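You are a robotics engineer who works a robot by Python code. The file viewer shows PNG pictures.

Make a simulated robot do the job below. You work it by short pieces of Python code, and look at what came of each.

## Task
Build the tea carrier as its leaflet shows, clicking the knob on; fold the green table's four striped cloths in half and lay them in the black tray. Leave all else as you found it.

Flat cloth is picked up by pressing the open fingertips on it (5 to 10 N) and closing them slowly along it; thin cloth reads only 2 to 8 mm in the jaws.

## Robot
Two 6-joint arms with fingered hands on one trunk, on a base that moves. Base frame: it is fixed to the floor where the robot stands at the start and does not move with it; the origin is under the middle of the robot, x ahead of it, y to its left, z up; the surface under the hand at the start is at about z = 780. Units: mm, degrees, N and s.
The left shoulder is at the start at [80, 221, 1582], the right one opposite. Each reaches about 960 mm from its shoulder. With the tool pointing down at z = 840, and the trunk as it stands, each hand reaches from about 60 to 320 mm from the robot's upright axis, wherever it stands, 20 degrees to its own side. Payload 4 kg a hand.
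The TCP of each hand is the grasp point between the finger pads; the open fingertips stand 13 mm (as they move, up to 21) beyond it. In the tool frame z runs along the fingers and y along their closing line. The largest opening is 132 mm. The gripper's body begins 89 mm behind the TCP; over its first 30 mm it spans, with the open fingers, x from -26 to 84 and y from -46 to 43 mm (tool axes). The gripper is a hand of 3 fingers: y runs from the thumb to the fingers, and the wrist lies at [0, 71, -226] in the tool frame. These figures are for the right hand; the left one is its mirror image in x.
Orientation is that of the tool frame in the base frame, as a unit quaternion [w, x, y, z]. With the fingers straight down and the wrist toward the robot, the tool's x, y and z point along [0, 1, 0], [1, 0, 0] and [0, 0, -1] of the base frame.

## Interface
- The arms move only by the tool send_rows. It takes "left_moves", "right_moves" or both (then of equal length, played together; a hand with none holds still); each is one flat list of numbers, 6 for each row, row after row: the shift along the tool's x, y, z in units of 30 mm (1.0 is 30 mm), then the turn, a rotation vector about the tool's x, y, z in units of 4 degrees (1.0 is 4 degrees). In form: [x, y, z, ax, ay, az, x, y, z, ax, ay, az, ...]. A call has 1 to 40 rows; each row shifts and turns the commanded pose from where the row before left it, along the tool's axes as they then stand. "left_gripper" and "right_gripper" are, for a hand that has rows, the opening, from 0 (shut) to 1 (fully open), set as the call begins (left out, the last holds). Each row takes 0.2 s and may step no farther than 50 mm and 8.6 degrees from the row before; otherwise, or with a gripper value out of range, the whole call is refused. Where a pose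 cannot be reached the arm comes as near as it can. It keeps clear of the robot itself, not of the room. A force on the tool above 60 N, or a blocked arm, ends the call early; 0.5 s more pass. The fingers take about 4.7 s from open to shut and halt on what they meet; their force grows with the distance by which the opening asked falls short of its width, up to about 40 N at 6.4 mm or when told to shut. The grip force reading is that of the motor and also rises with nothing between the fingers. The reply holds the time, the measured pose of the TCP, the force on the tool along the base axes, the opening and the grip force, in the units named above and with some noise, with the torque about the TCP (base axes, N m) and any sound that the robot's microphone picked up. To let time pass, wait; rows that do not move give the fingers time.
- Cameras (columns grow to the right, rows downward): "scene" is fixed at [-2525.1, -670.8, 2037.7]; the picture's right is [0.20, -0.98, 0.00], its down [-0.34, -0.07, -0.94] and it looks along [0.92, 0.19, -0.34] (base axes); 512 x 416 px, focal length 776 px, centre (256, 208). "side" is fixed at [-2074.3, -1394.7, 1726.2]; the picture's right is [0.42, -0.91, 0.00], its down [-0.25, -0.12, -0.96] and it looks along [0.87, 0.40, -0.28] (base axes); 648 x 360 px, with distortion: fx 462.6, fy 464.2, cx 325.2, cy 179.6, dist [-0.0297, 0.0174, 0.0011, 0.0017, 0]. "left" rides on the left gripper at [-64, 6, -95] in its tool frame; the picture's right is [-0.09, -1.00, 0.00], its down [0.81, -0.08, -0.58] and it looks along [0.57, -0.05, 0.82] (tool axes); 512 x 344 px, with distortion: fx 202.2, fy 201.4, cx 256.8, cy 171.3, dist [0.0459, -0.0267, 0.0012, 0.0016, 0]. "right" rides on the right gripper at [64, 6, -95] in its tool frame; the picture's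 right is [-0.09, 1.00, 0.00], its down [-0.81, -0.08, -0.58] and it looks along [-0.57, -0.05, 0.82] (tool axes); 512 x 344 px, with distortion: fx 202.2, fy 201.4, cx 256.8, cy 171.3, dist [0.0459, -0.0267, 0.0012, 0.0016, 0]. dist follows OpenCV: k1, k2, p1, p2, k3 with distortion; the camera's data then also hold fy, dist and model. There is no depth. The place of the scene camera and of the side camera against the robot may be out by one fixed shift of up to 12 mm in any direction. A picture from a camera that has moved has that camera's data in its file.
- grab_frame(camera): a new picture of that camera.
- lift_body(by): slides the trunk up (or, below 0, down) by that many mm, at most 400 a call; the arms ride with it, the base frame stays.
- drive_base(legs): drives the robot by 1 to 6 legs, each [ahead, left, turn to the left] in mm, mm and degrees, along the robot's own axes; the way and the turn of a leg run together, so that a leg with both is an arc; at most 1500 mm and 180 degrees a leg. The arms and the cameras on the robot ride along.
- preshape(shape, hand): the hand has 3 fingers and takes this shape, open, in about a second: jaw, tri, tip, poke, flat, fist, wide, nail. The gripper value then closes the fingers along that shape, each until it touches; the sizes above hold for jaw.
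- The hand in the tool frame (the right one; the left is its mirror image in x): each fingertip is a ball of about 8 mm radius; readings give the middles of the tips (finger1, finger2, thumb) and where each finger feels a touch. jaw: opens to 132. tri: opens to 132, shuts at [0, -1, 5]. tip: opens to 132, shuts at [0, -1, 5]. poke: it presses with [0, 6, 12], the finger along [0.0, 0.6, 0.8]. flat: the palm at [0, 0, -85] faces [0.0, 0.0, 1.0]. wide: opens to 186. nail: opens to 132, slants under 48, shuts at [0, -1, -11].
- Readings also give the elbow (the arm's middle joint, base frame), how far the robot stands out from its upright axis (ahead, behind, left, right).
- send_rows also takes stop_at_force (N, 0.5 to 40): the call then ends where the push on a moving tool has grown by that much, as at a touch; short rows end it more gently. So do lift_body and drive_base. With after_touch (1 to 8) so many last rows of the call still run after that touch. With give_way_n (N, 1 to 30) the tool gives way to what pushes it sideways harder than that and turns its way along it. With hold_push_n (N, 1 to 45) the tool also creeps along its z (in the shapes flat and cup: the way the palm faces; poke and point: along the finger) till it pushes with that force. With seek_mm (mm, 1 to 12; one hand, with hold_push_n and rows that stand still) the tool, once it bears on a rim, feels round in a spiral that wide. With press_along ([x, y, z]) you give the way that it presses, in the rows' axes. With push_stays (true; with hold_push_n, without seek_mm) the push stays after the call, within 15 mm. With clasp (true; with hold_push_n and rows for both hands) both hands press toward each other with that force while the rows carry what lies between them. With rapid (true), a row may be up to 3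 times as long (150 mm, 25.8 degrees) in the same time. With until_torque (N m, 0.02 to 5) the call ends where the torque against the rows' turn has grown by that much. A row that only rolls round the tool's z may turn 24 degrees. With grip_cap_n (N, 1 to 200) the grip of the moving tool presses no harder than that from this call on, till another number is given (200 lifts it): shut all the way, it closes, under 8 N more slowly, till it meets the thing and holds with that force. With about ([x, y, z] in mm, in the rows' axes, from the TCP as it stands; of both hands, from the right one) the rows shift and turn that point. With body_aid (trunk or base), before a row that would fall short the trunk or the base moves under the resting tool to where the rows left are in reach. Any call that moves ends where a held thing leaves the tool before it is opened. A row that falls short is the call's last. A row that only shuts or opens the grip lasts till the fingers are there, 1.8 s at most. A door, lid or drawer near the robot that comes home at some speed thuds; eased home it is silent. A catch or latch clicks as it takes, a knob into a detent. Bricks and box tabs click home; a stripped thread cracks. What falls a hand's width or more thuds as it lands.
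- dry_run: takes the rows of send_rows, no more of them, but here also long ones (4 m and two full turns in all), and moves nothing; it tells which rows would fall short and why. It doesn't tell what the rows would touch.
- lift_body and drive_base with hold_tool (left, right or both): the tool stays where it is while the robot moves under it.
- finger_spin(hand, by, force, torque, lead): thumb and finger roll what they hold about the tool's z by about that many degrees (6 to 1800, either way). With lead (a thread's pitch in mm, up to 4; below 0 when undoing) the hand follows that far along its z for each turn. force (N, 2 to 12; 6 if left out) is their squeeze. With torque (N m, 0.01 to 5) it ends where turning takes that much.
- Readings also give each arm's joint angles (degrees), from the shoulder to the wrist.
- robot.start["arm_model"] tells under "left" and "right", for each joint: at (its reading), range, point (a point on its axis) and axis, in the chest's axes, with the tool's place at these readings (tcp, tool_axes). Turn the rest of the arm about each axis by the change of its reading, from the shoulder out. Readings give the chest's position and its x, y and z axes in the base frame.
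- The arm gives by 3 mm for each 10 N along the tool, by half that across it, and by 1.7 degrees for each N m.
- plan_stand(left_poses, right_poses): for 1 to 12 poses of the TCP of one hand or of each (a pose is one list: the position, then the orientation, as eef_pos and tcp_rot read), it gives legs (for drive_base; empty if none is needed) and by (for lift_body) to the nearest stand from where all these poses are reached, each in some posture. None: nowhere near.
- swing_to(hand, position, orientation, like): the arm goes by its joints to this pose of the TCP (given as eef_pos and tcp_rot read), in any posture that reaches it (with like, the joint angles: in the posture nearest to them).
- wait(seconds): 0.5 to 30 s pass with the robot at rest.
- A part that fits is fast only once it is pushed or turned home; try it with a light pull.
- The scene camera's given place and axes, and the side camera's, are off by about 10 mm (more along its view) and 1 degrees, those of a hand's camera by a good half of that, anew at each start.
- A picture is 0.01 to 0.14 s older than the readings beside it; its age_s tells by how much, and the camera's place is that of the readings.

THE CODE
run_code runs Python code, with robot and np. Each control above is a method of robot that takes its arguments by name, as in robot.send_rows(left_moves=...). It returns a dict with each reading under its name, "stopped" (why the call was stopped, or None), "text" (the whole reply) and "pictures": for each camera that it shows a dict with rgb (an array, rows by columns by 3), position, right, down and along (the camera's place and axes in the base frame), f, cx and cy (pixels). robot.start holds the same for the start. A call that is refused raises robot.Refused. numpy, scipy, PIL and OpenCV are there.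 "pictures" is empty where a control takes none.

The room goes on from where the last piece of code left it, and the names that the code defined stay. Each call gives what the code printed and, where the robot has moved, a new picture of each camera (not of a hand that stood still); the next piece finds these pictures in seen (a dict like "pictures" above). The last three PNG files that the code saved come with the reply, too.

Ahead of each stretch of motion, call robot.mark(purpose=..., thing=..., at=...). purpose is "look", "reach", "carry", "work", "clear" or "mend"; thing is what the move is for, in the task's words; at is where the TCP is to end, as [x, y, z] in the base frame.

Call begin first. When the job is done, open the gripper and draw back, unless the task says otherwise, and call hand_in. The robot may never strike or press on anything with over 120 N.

Request:
begin()

```text
The code runs in /workdir/runs/start0.
time: 0.0
left_eef_pos: [414.7, -30.0, 918.0]
left_tcp_rot: [0.0, 0.707, 0.707, 0.0]
left_contact_force: [0.0, 0.0, 0.0]
left_moment: [0.0, 0.0, 0.0]
left_grip_width: 131.9
left_gripper_force: 0.1
left_shape: jaw
left_fingertips: [[-11.4, 74.5, 5.1], [11.5, 74.2, 4.4], [0.4, -74.6, 3.9]]
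left_joint angles: [-31.8, 16.1, 0.0, 65.5, 22.0, -115.3, 35.2]
left_elbow: [200.0, 147.0, 1232.0]
right_eef_pos: [490.5, -471.4, 944.6]
right_tcp_rot: [-0.001, 0.707, 0.707, 0.001]
right_contact_force: [0.0, 0.0, 0.0]
right_moment: [0.0, 0.0, 0.0]
right_grip_width: 131.9
right_gripper_force: 0.1
right_shape: jaw
right_fingertips: [[10.8, 73.1, 5.4], [-11.7, 74.2, 5.3], [0.1, -75.3, 4.3]]
right_joint angles: [27.5, 27.9, 0.0, 52.3, -19.2, -115.4, -30.3]
right_elbow: [265.0, -317.0, 1268.0]
trunk travel left (down, up): [-834.0, 6.0]
robot x, y, heading: [2.3, -1.3, 0.0]
stands out: [630.0, 290.0, 320.0, 520.0]
chest position: [4.0, -2.0, 1581.7]
chest axes: [[1.0, 0.0, -0.0025], [0.0, 1.0, 0.0013], [0.0025, -0.0013, 1.0]]
at 0 s; pictures: scene, right, left, side
```

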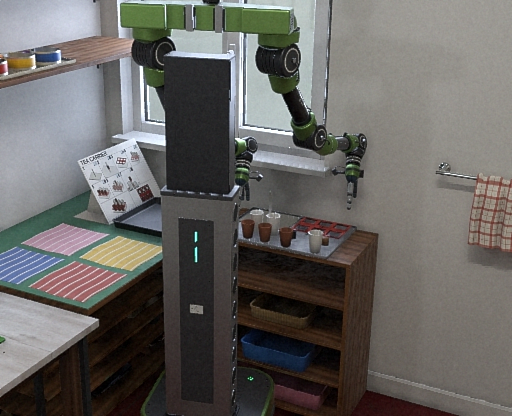

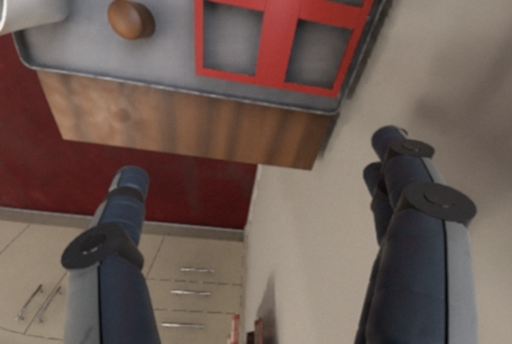

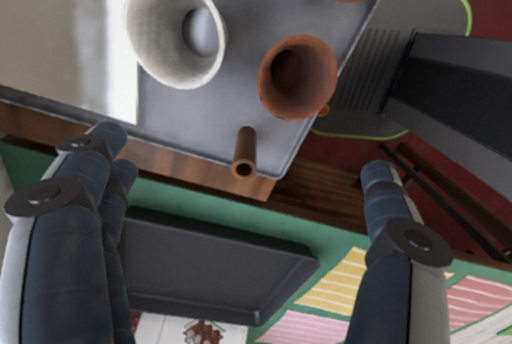

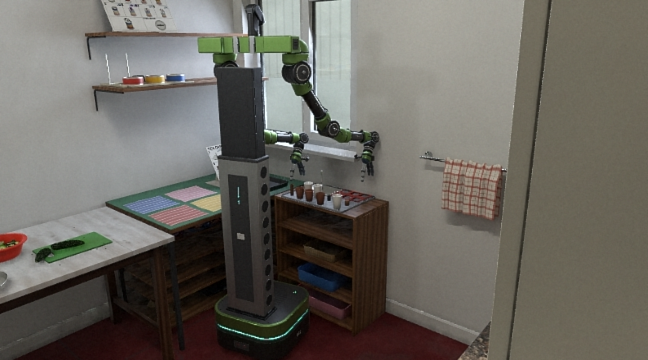

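```python
import os, json
from PIL import Image
import cv2
print(os.getcwd(), os.listdir('.'))
print(robot.start.keys())
for k,v in robot.start['pictures'].items():
    print(k,{a:(b if a!='rgb' else b.shape) for a,b in v.items()})
print(robot.start['arm_model'])
def crop(img,x0,y0,x1,y1,s,name):
    im=Image.fromarray(np.asarray(img).astype(np.uint8)).crop((x0,y0,x1,y1))
    im=im.resize((int((x1-x0)*s),int((y1-y0)*s)),Image.LANCZOS); im.save(name); return im
S=robot.start['pictures']
crop(S['scene']['rgb'],70,130,180,240,9,'a.png')
crop(S['scene']['rgb'],225,180,385,290,7,'b.png')
crop(S['scene']['rgb'],0,180,200,320,6,'c.png')
```

```text
/workdir/runs/start0 ['now.json', '.link', '.new', '.mark', '.shown', 'printed.txt', 'pics']
dict_keys(['stopped', 'text', 'time', 'left_eef_pos', 'left_tcp_rot', 'left_contact_force', 'left_moment', 'left_grip_width', 'left_gripper_force', 'left_shape', 'left_fingertips', 'left_joint angles', 'left_elbow', 'right_eef_pos', 'right_tcp_rot', 'right_contact_force', 'right_moment', 'right_grip_width', 'right_gripper_force', 'right_shape', 'right_fingertips', 'right_joint angles', 'right_elbow', 'trunk travel left (down, up)', 'robot x, y, heading', 'stands out', 'chest position', 'chest axes', 'pictures', 'arm_model'])
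scene {'position': array([-2525.1,  -670.8,  2037.7]), 'right': array([ 0.1996, -0.9799,  0.    ]), 'down': array([-0.3364, -0.0685, -0.9392]), 'along': array([ 0.9203,  0.1875, -0.3434]), 'f': 776.3, 'cx': 256.0, 'cy': 208.0, 'age_s': 0.103, 'rgb': (416, 512, 3)}
right {'position': array([ 495.3, -407.6, 1039.2]), 'right': array([ 0.9959, -0.0906, -0.0021]), 'down': array([-0.073 , -0.8155,  0.5742]), 'along': array([-0.0537, -0.5717, -0.8187]), 'f': 202.2, 'cx': 256.8, 'cy': 171.3, 'fy': 201.4, 'dist': array([ 0.0459, -0.0267,  0.0012,  0.0016,  0.    ]), 'model': 'radial', 'age_s': 0.03, 'rgb': (344, 512, 3)}
left {'position': array([ 420.7,  -93.7, 1011.9]), 'right': array([-0.9956, -0.0938,  0.0017]), 'down': array([-0.0757,  0.8145,  0.5753]), 'along': array([-0.0553,  0.5726, -0.8179]), 'f': 202.2, 'cx': 256.8, 'cy': 171.3, 'fy': 201.4, 'dist': array([ 0.0459, -0.0267,  0.0012,  0.0016,  0.    ]), 'model': 'radial', 'age_s': 0.028, 'rgb': (344, 512, 3)}
side {'position': array([-2074.3, -1394.7,  1726.2]), 'right': array([ 0.4178, -0.9085,  0.    ]), 'down': array([-0.2534, -0.1166, -0.9603]), 'along': array([ 0.8725,  0.4013, -0.279 ]), 'f': 462.6, 'cx': 325.2, 'cy': 179.6, 'fy': 464.2, 'dist': array([-0.0297,  0.0174,  0.0011,  0.0017,  0.    ]), 'model': 'radial', 'age_s': 0.104, 'rgb': (360, 648, 3)}
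{'left': {'at': [-31.78, 16.13, 0.0, 65.53, 21.97, -115.31, 35.17], 'range': [[-107.0, 107.0], [-66.0, 124.0], [0.0, 0.0], [2.0, 147.0], [-164.0, 164.0], [-115.0, 115.0], [-172.0, 172.0]], 'point': [[75.7, 222.9, 103.7], [76.0, 222.8, 0.1], [102.8, 206.2, -107.9], [196.4, 148.3, -349.2], [283.9, 94.1, -402.4], [479.6, -27.1, -435.5], [434.9, -27.3, -489.3]], 'axis': [[-0.0025, 0.0013, 1.0], [-0.5267, -0.85, -0.0003], [0.0, 0.0, 0.0], [-0.5267, -0.85, -0.0003], [-0.8414, 0.5213, 0.1423], [-0.4433, -0.8165, 0.37], [0.6391, 0.0016, 0.7691]], 'slides': [False, False, False, False, False, False, False], 'tcp': [410.0, -27.6, -661.4], 'tool_axes': [[0.0003, 1.0, -0.0023], [1.0, -0.0003, 0.0048], [0.0048, -0.0023, -1.0]]}, 'right': {'at': [27.53, 27.88, 0.0, 52.3, -19.17, -115.42, -30.31], 'range': [[-107.0, 107.0], [-66.0, 124.0], [0.0, 0.0], [2.0, 147.0], [-164.0, 164.0], [-115.0, 115.0], [-172.0, 172.0]], 'point': [[75.7, -218.7, 104.2], [76.0, -218.8, 0.6], [122.9, -243.3, -98.7], [262.0, -315.8, -312.5], [352.0, -362.7, -368.3], [555.3, -468.7, -407.3], [510.6, -468.8, -461.1]], 'axis': [[0.0025, -0.0013, -1.0], [-0.4622, -0.8868, -0.0001], [0.0, 0.0, 0.0], [-0.4622, -0.8868, -0.0001], [0.8742, -0.4557, -0.1678], [-0.3878, -0.8631, 0.3237], [-0.6393, -0.0012, -0.769]], 'slides': [False, False, False, False, False, False, False], 'tcp': [485.7, -469.0, -633.3], 'tool_axes': [[-0.0003, 1.0, -0.0012], [1.0, 0.0003, 0.0046], [0.0046, -0.0012, -1.0]]}}
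at 0 s; pictures: a.png, b.png, c.png
```

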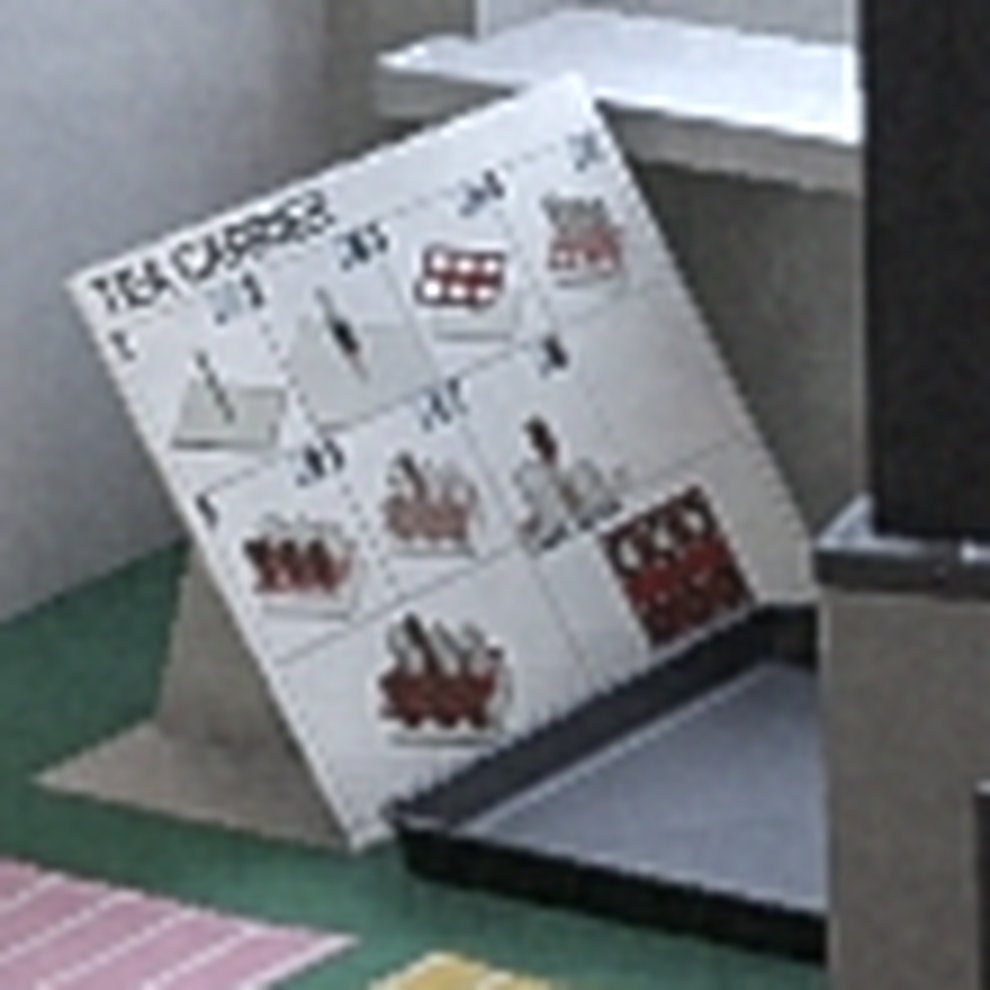

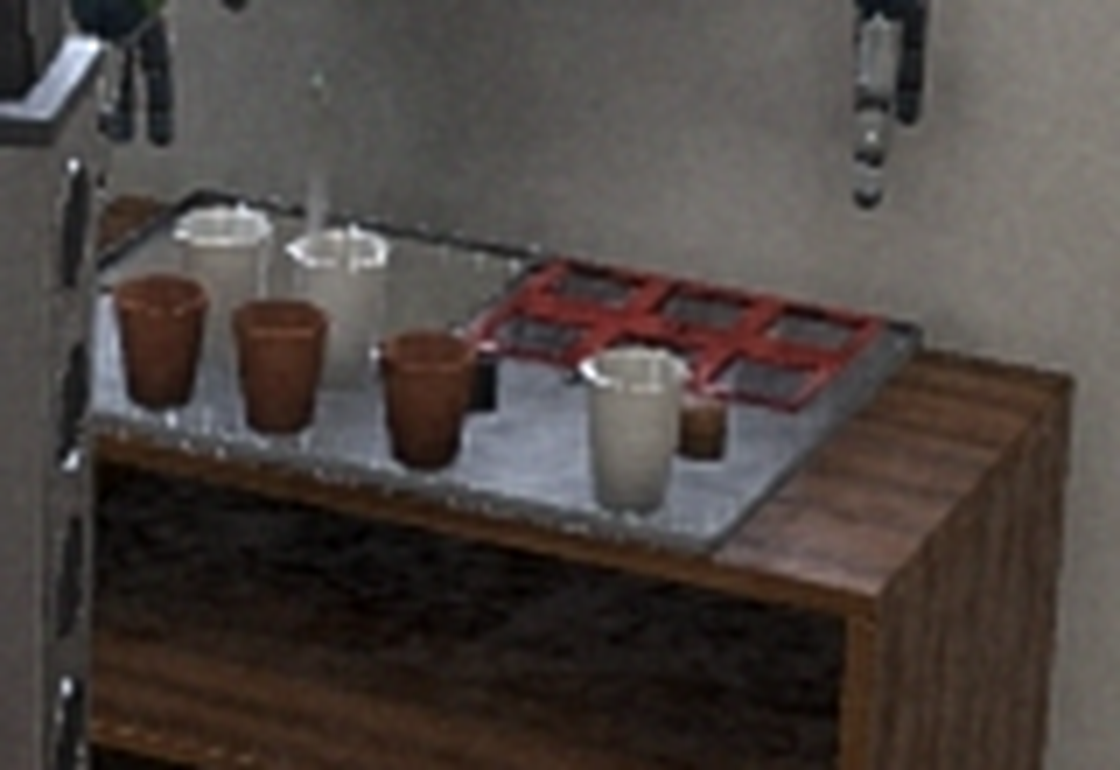

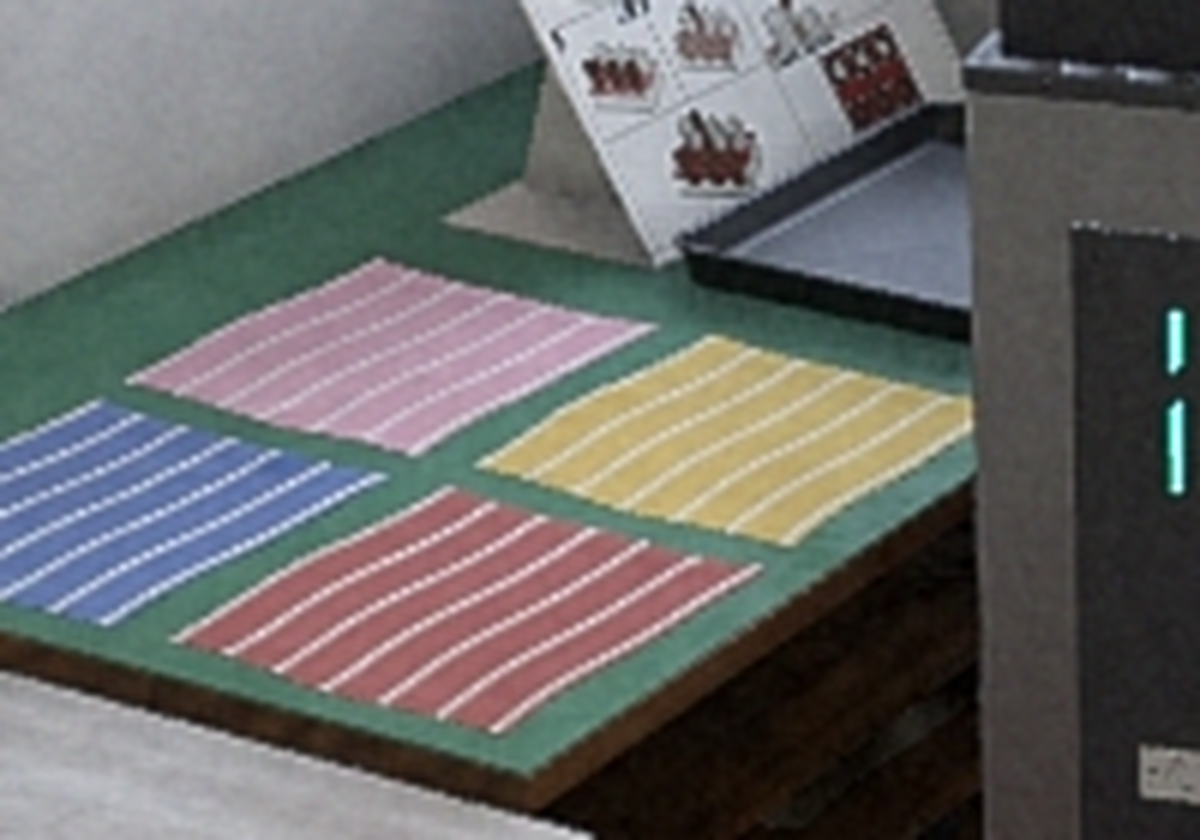

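```python
from scipy.spatial.transform import Rotation as Rot
np.set_printoptions(precision=1,suppress=True,linewidth=160)
def Kd(c):
    K=np.array([[c['f'],0,c['cx']],[0,c.get('fy',c['f']),c['cy']],[0,0,1.]])
    d=np.array(c.get('dist',np.zeros(5)),float)
    return K,d
def Rc(c): return np.array([c['right'],c['down'],c['along']],float).T
def ray(c,u,v):
    K,d=Kd(c)
    p=cv2.undistortPointsIter(np.array([[[u,v]]],float),K,d,None,None,(3,50,1e-9))[0,0]
    r=Rc(c)@np.array([p[0],p[1],1.]); return np.array(c['position'],float), r/np.linalg.norm(r)
def onz(c,u,v,z):
    o,r=ray(c,u,v); return o+r*(z-o[2])/r[2]
def proj(c,P):
    P=np.atleast_2d(np.array(P,float)); K,d=Kd(c)
    q=(P-np.array(c['position']))@Rc(c)
    uv,_=cv2.projectPoints(q.reshape(-1,1,3),np.zeros(3),np.zeros(3),K,d)
    return uv.reshape(-1,2)
def tri(*obs):
    A=np.zeros((3,3));b=np.zeros(3);rs=[]
    for c,u,v in obs:
        o,r=ray(c,u,v);M=np.eye(3)-np.outer(r,r);A+=M;b+=M@o;rs.append((o,M))
    P=np.linalg.solve(A,b); return P,[round(float(np.linalg.norm(M@(P-o))),1) for o,M in rs]
def avg(cam,n=6):
    ps=[robot.grab_frame(camera=cam) for i in range(n)]
    ps=[p['pictures'][cam] for p in ps]
    c=dict(ps[-1]); c['rgb']=np.mean([p['rgb'].astype(float) for p in ps],0).round().astype(np.uint8); return c
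def ortho(c,x0,x1,y0,y1,z,s=2,name=None,grid=50):
    # top view: up = +x, left = +y
    xs=np.arange(x1,x0,-1/s); ys=np.arange(y1,y0,-1/s)
    X,Y=np.meshgrid(xs,ys,indexing='ij')
    P=np.stack([X.ravel(),Y.ravel(),np.full(X.size,z)],1)
    q=(P-np.array(c['position']))@Rc(c); K,d=Kd(c)
    zz=np.maximum(q[:,2],1e-3);x=q[:,0]/zz;y=q[:,1]/zz;r2=x*x+y*y
    k=1+d[0]*r2+d[1]*r2*r2
    xd=x*k+2*d[2]*x*y+d[3]*(r2+2*x*x); yd=y*k+d[2]*(r2+2*y*y)+2*d[3]*x*y
    u=K[0,0]*xd+K[0,2];v=K[1,1]*yd+K[1,2]; bad=(q[:,2]<1)|(r2>3.2)
    u[bad]=-99
    im=cv2.remap(np.ascontiguousarray(c['rgb']),u.reshape(X.shape).astype(np.float32),v.reshape(X.shape).astype(np.float32),cv2.INTER_CUBIC)
    if grid:
        ov=im.copy()
        for gx in np.arange(np.ceil(x0/grid)*grid,x1,grid):
            i=int((x1-gx)*s); cv2.line(ov,(0,i),(im.shape[1],i),(0,255,255),1); cv2.putText(im,str(int(gx)),(2,i-2),0,0.4,(255,255,0),1);cv2.putText(ov,str(int(gx)),(2,i-2),0,0.4,(255,255,0),1)
        for gy in np.arange(np.ceil(y0/grid)*grid,y1,grid):
            j=int((y1-gy)*s); cv2.line(ov,(j,0),(j,im.shape[0]),(0,255,255),1); cv2.putText(im,str(int(gy)),(j+2,12),0,0.4,(255,255,0),1);cv2.putText(ov,str(int(gy)),(j+2,12),0,0.4,(255,255,0),1)
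        im=cv2.addWeighted(im,0.7,ov,0.3,0)
    if name: Image.fromarray(im).save(name)
    return im
C0={k:avg(k,8) for k in ['scene','side','left','right']}
crop(C0['left']['rgb'],0,0,512,344,2.5,'a.png')
crop(C0['right']['rgb'],0,0,512,344,2.5,'b.png')
crop(C0['side']['rgb'],260,150,400,250,9,'c.png')
```

```text
at 0 s; pictures: a.png, b.png, c.png
```

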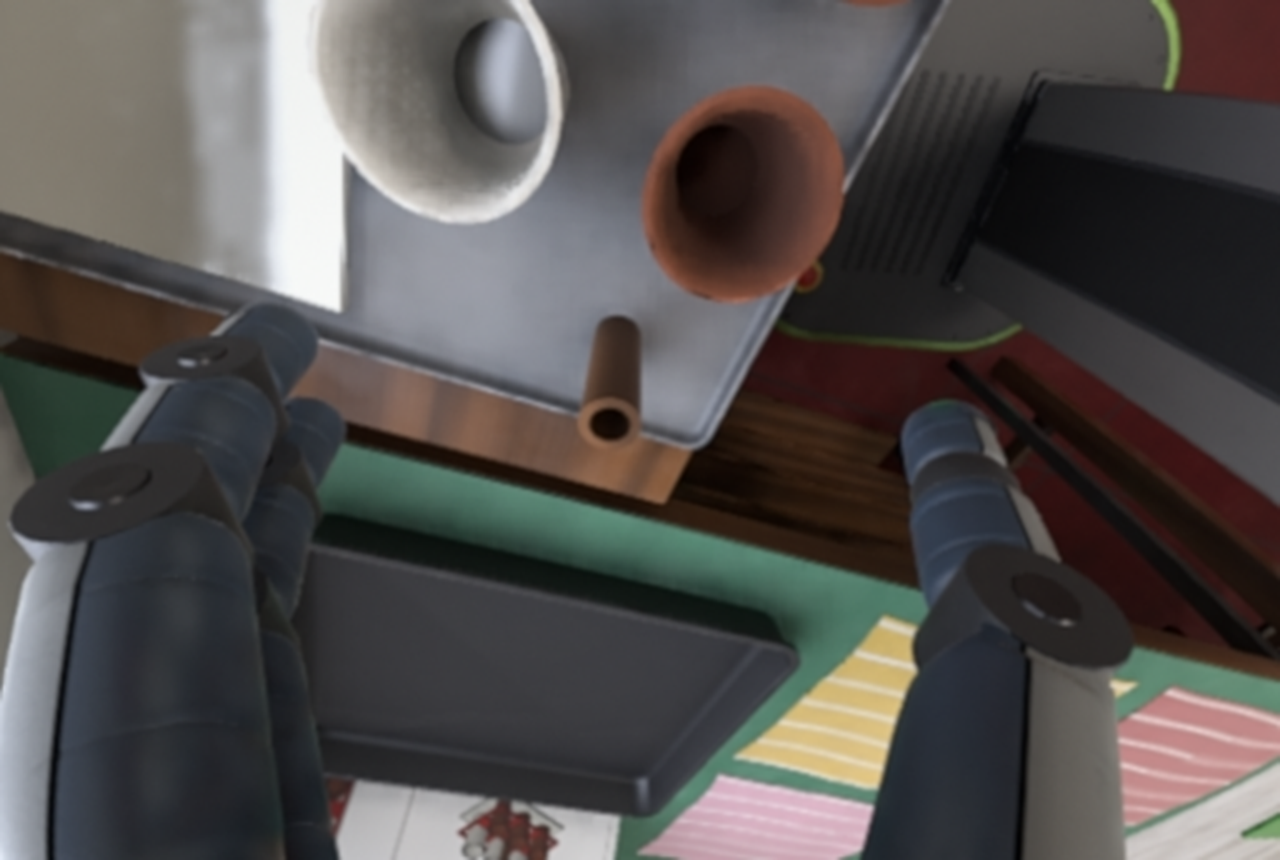

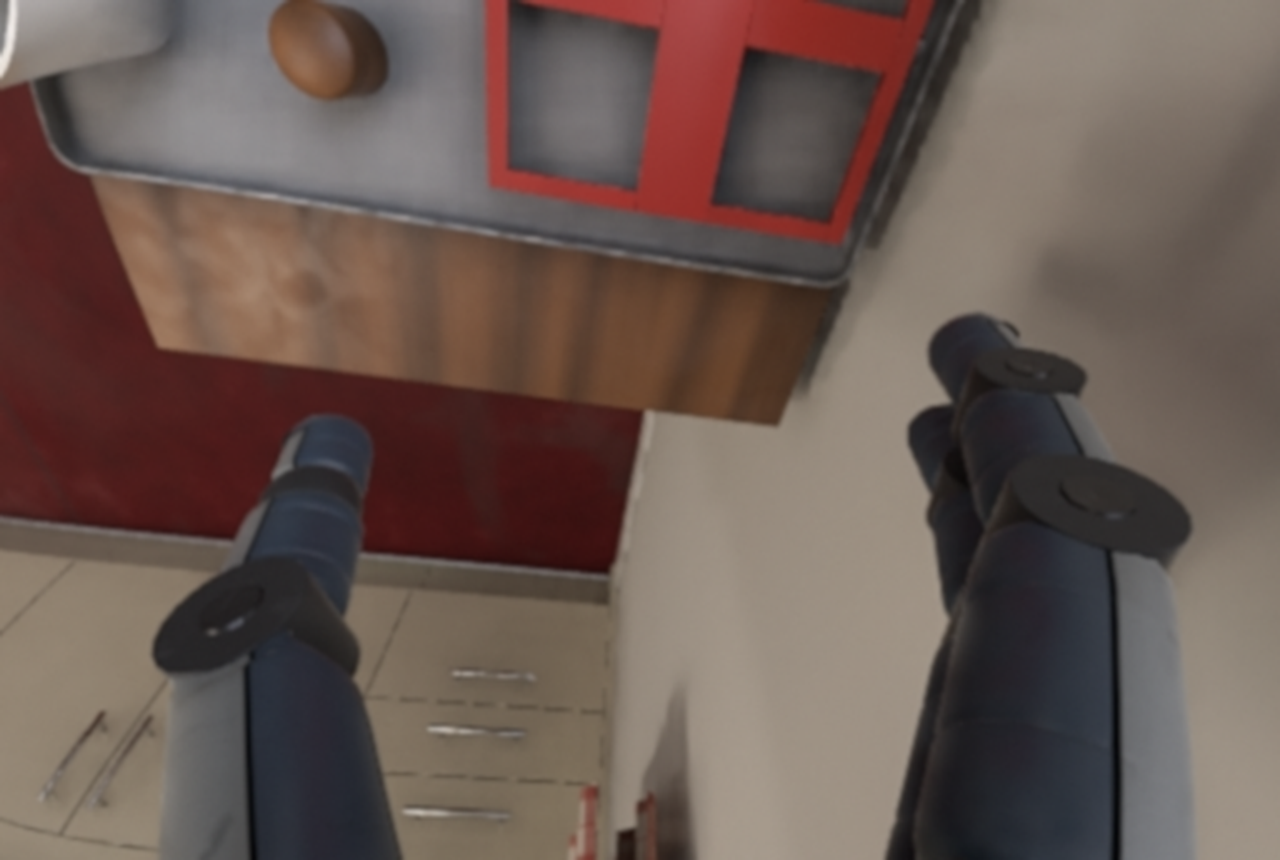

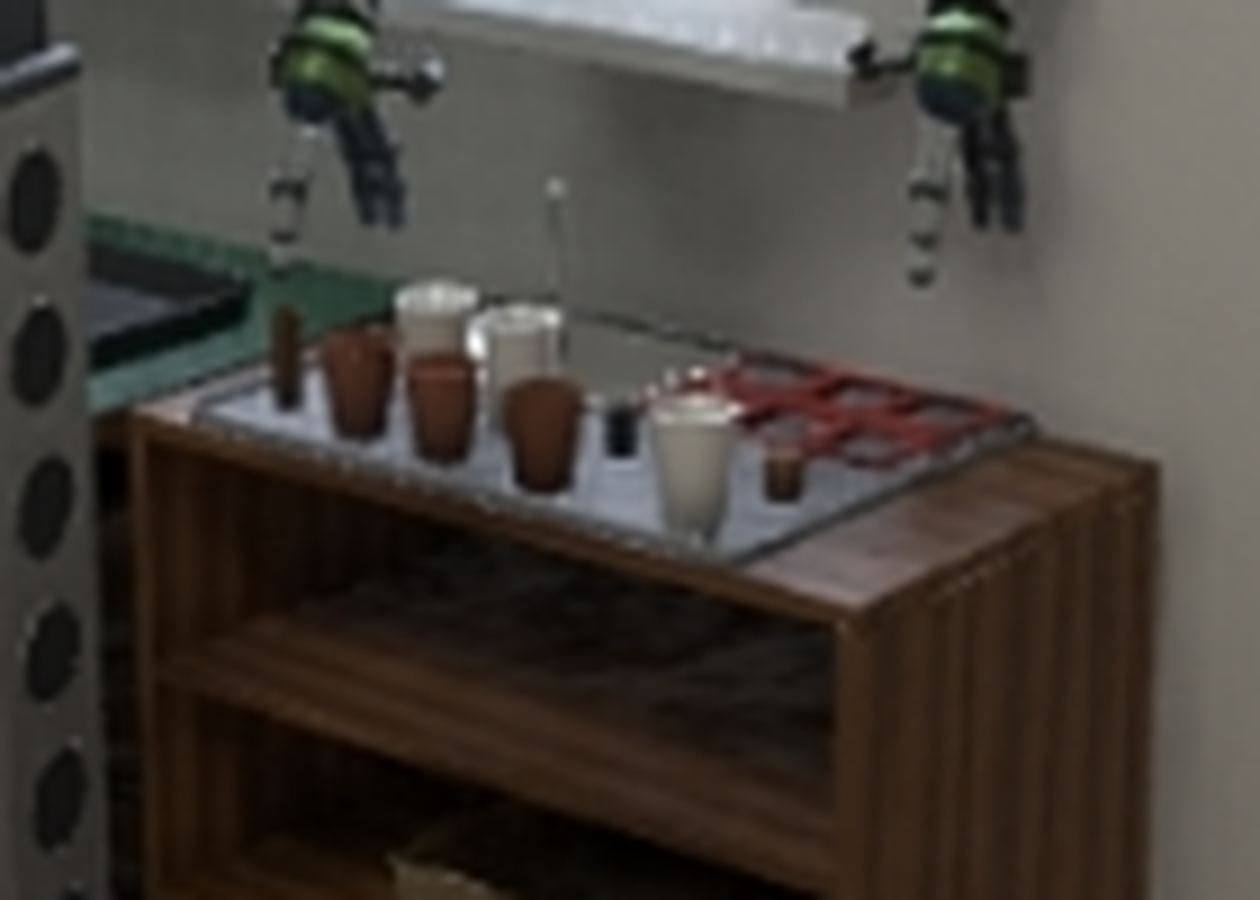

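```python
a=ortho(C0['scene'],-700,800,-700,1100,780,s=0.7,name='a.png',grid=100)
b=ortho(C0['side'],-700,800,-700,1100,780,s=0.7,name='b.png',grid=100)
l=ortho(C0['left'],-700,800,-700,1100,780,s=0.7,grid=100)
r=ortho(C0['right'],-700,800,-700,1100,780,s=0.7,grid=100)
l[:,int((1100+200)*0.7):]=r[:,int((1100+200)*0.7):]
Image.fromarray(l).save('c.png')
```

```text
at 0 s; pictures: a.png, b.png, c.png
```

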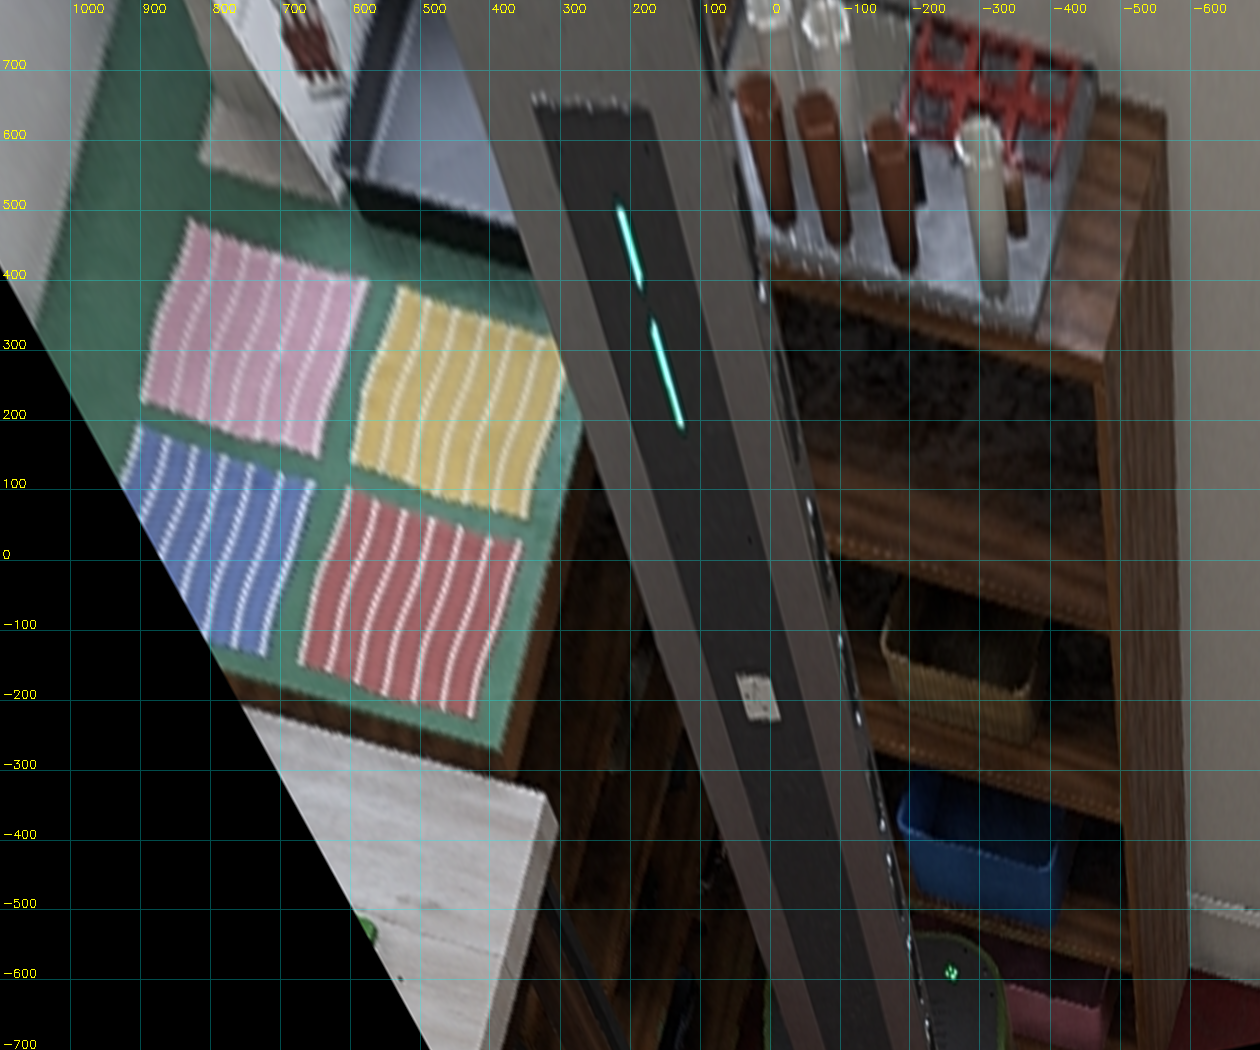

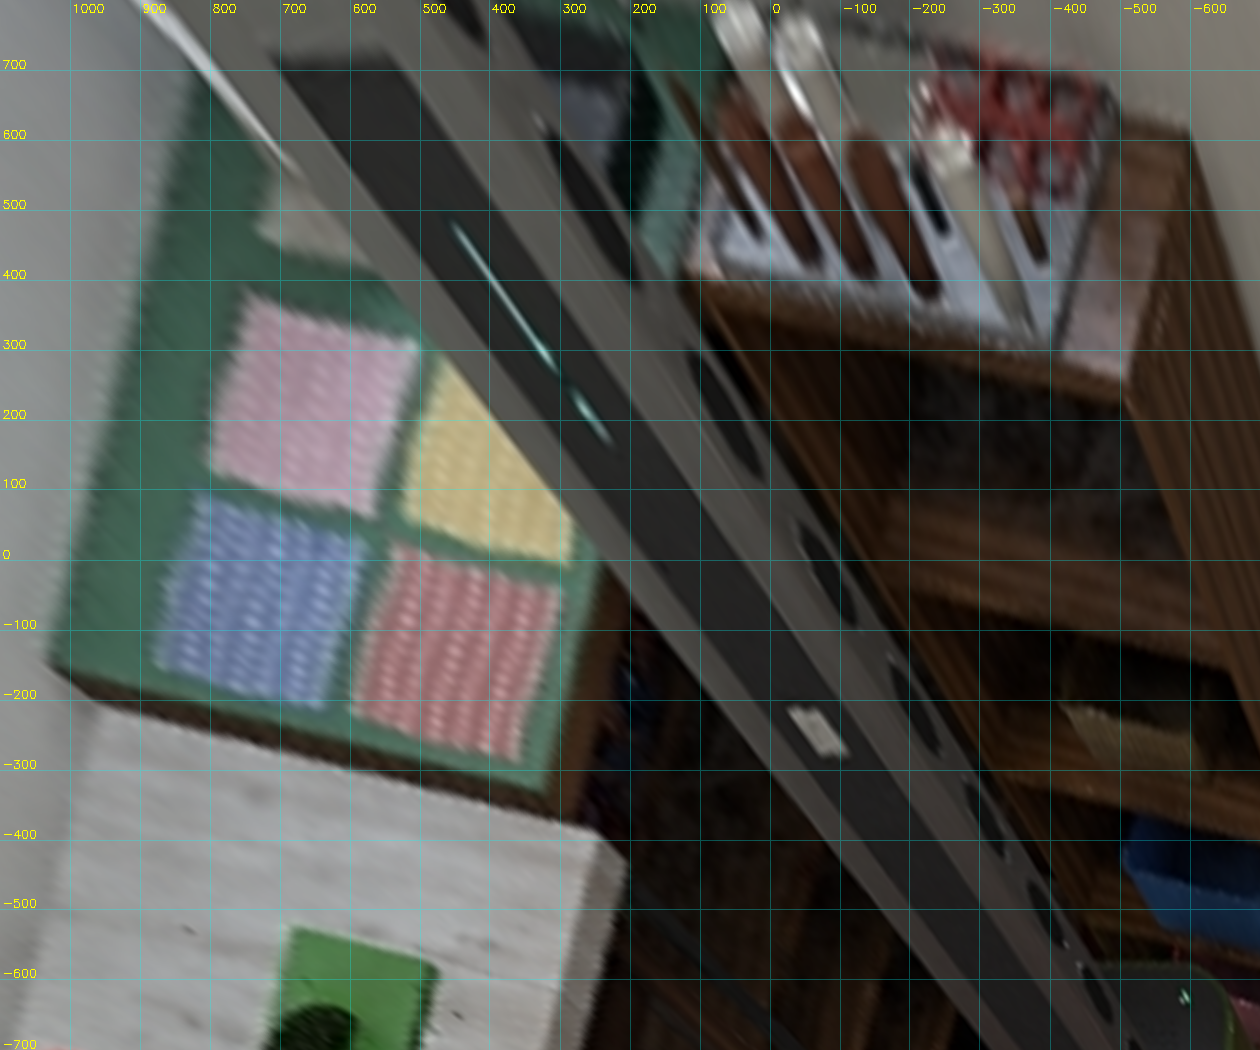

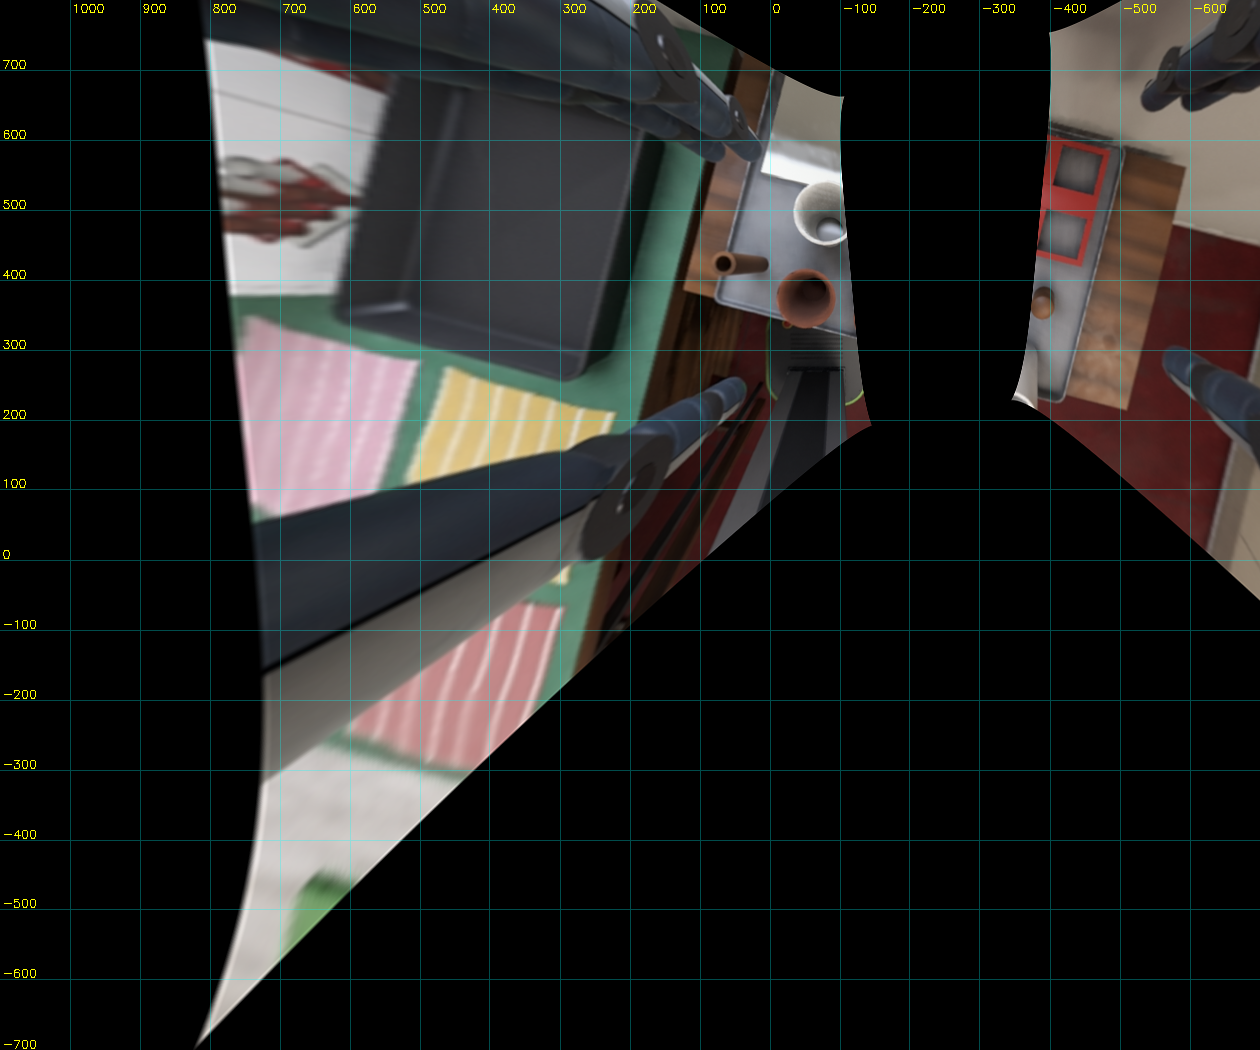

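```python
from scipy.optimize import least_squares
AM=robot.start['arm_model']
ST=dict(robot.start)
def q2R(q): return Rot.from_quat([q[1],q[2],q[3],q[0]]).as_matrix()
def R2q(R):
    q=Rot.from_matrix(R).as_quat(); return [float(q[3]),float(q[0]),float(q[1]),float(q[2])]
def rv(axis,deg):
    a=np.array(axis,float); n=np.linalg.norm(a)
    if n<1e-9: return np.eye(3)
    a=a/n; t=np.radians(deg); Kx=np.array([[0,-a[2],a[1]],[a[2],0,-a[0]],[-a[1],a[0],0]])
    return np.eye(3)+np.sin(t)*Kx+(1-np.cos(t))*Kx@Kx
def chest(st=None):
    st=st or ST
    return np.array(st['chest position'],float),np.array(st['chest axes'],float).T
def fk(h,q,ch=None,pts=False):
    m=AM[h]; R=np.eye(3); t=np.zeros(3); P=[]
    for i in range(7):
        p=np.array(m['point'][i]); P.append(R@p+t)
        Ri=rv(m['axis'][i],q[i]-m['at'][i]); t=R@(p-Ri@p)+t; R=R@Ri
    cp,cR=ch or chest()
    p=cR@(R@np.array(m['tcp'])+t)+cp; Rt=cR@R@np.array(m['tool_axes']).T
    if pts: return p,Rt,np.array(P)@cR.T+cp
    return p,Rt
IDX=[0,1,3,4,5,6]
def ik(h,p,R,q0=None,ch=None):
    m=AM[h]; q0=np.array(ST[h+'_joint angles'] if q0 is None else q0,float)
    lo=np.array(m['range'])[IDX,0];hi=np.array(m['range'])[IDX,1]
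    def f(x):
        q=np.zeros(7);q[IDX]=x; pp,RR=fk(h,q,ch)
        return np.r_[pp-p,np.degrees(Rot.from_matrix(RR@R.T).as_rotvec())*4]
    s=least_squares(f,np.clip(q0[IDX],lo+.01,hi-.01),bounds=(lo,hi),max_nfev=60)
    q=np.zeros(7);q[IDX]=s.x
    return q,float(np.linalg.norm(s.fun))
for h in ['left','right']:
    print(fk(h,ST[h+'_joint angles'],pts=True))
# leaflet corners
sc=C0['scene']; sd=C0['side']
pts=np.float32([[70+62/9,130+280/9],[70+578/9,130+70/9],[70+880/9,130+620/9],[70+355/9,130+850/9]])-0.5
H=cv2.getPerspectiveTransform(pts,np.float32([[0,0],[900,0],[900,1000],[0,1000]]))
Image.fromarray(cv2.warpPerspective(sc['rgb'],H,(900,1000),flags=cv2.INTER_LANCZOS4)).save('a.png')
crop(sd['rgb'],90,120,290,260,6,'b.png')
crop(sc['rgb'],0,0,512,416,2.5,'c.png')
```

```text
(array([411.8, -28.7, 918.9]), array([[ 0.,  1.,  0.],
       [ 1., -0., -0.],
       [-0.,  0., -1.]]), array([[  80. ,  220.8, 1685.5],
       [  80. ,  220.8, 1581.9],
       [ 106.5,  204.4, 1473.8],
       [ 199.3,  146.8, 1232.1],
       [ 286.6,   92.7, 1178.5],
       [ 482.2,  -28.5, 1144.5],
       [ 437.3,  -28.6, 1090.9]]))
(array([ 488.5, -470.2,  946.7]), array([[-0.,  1.,  0.],
       [ 1.,  0., -0.],
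       [-0.,  0., -1.]]), array([[  80. , -220.8, 1685.4],
       [  80. , -220.8, 1581.8],
       [ 126.7, -245.2, 1482.4],
       [ 265.4, -317.3, 1268.2],
       [ 355.3, -364.1, 1212.2],
       [ 558.5, -470. , 1172.6],
       [ 513.7, -470.1, 1118.9]]))
at 0 s; pictures: a.png, b.png, c.png
```

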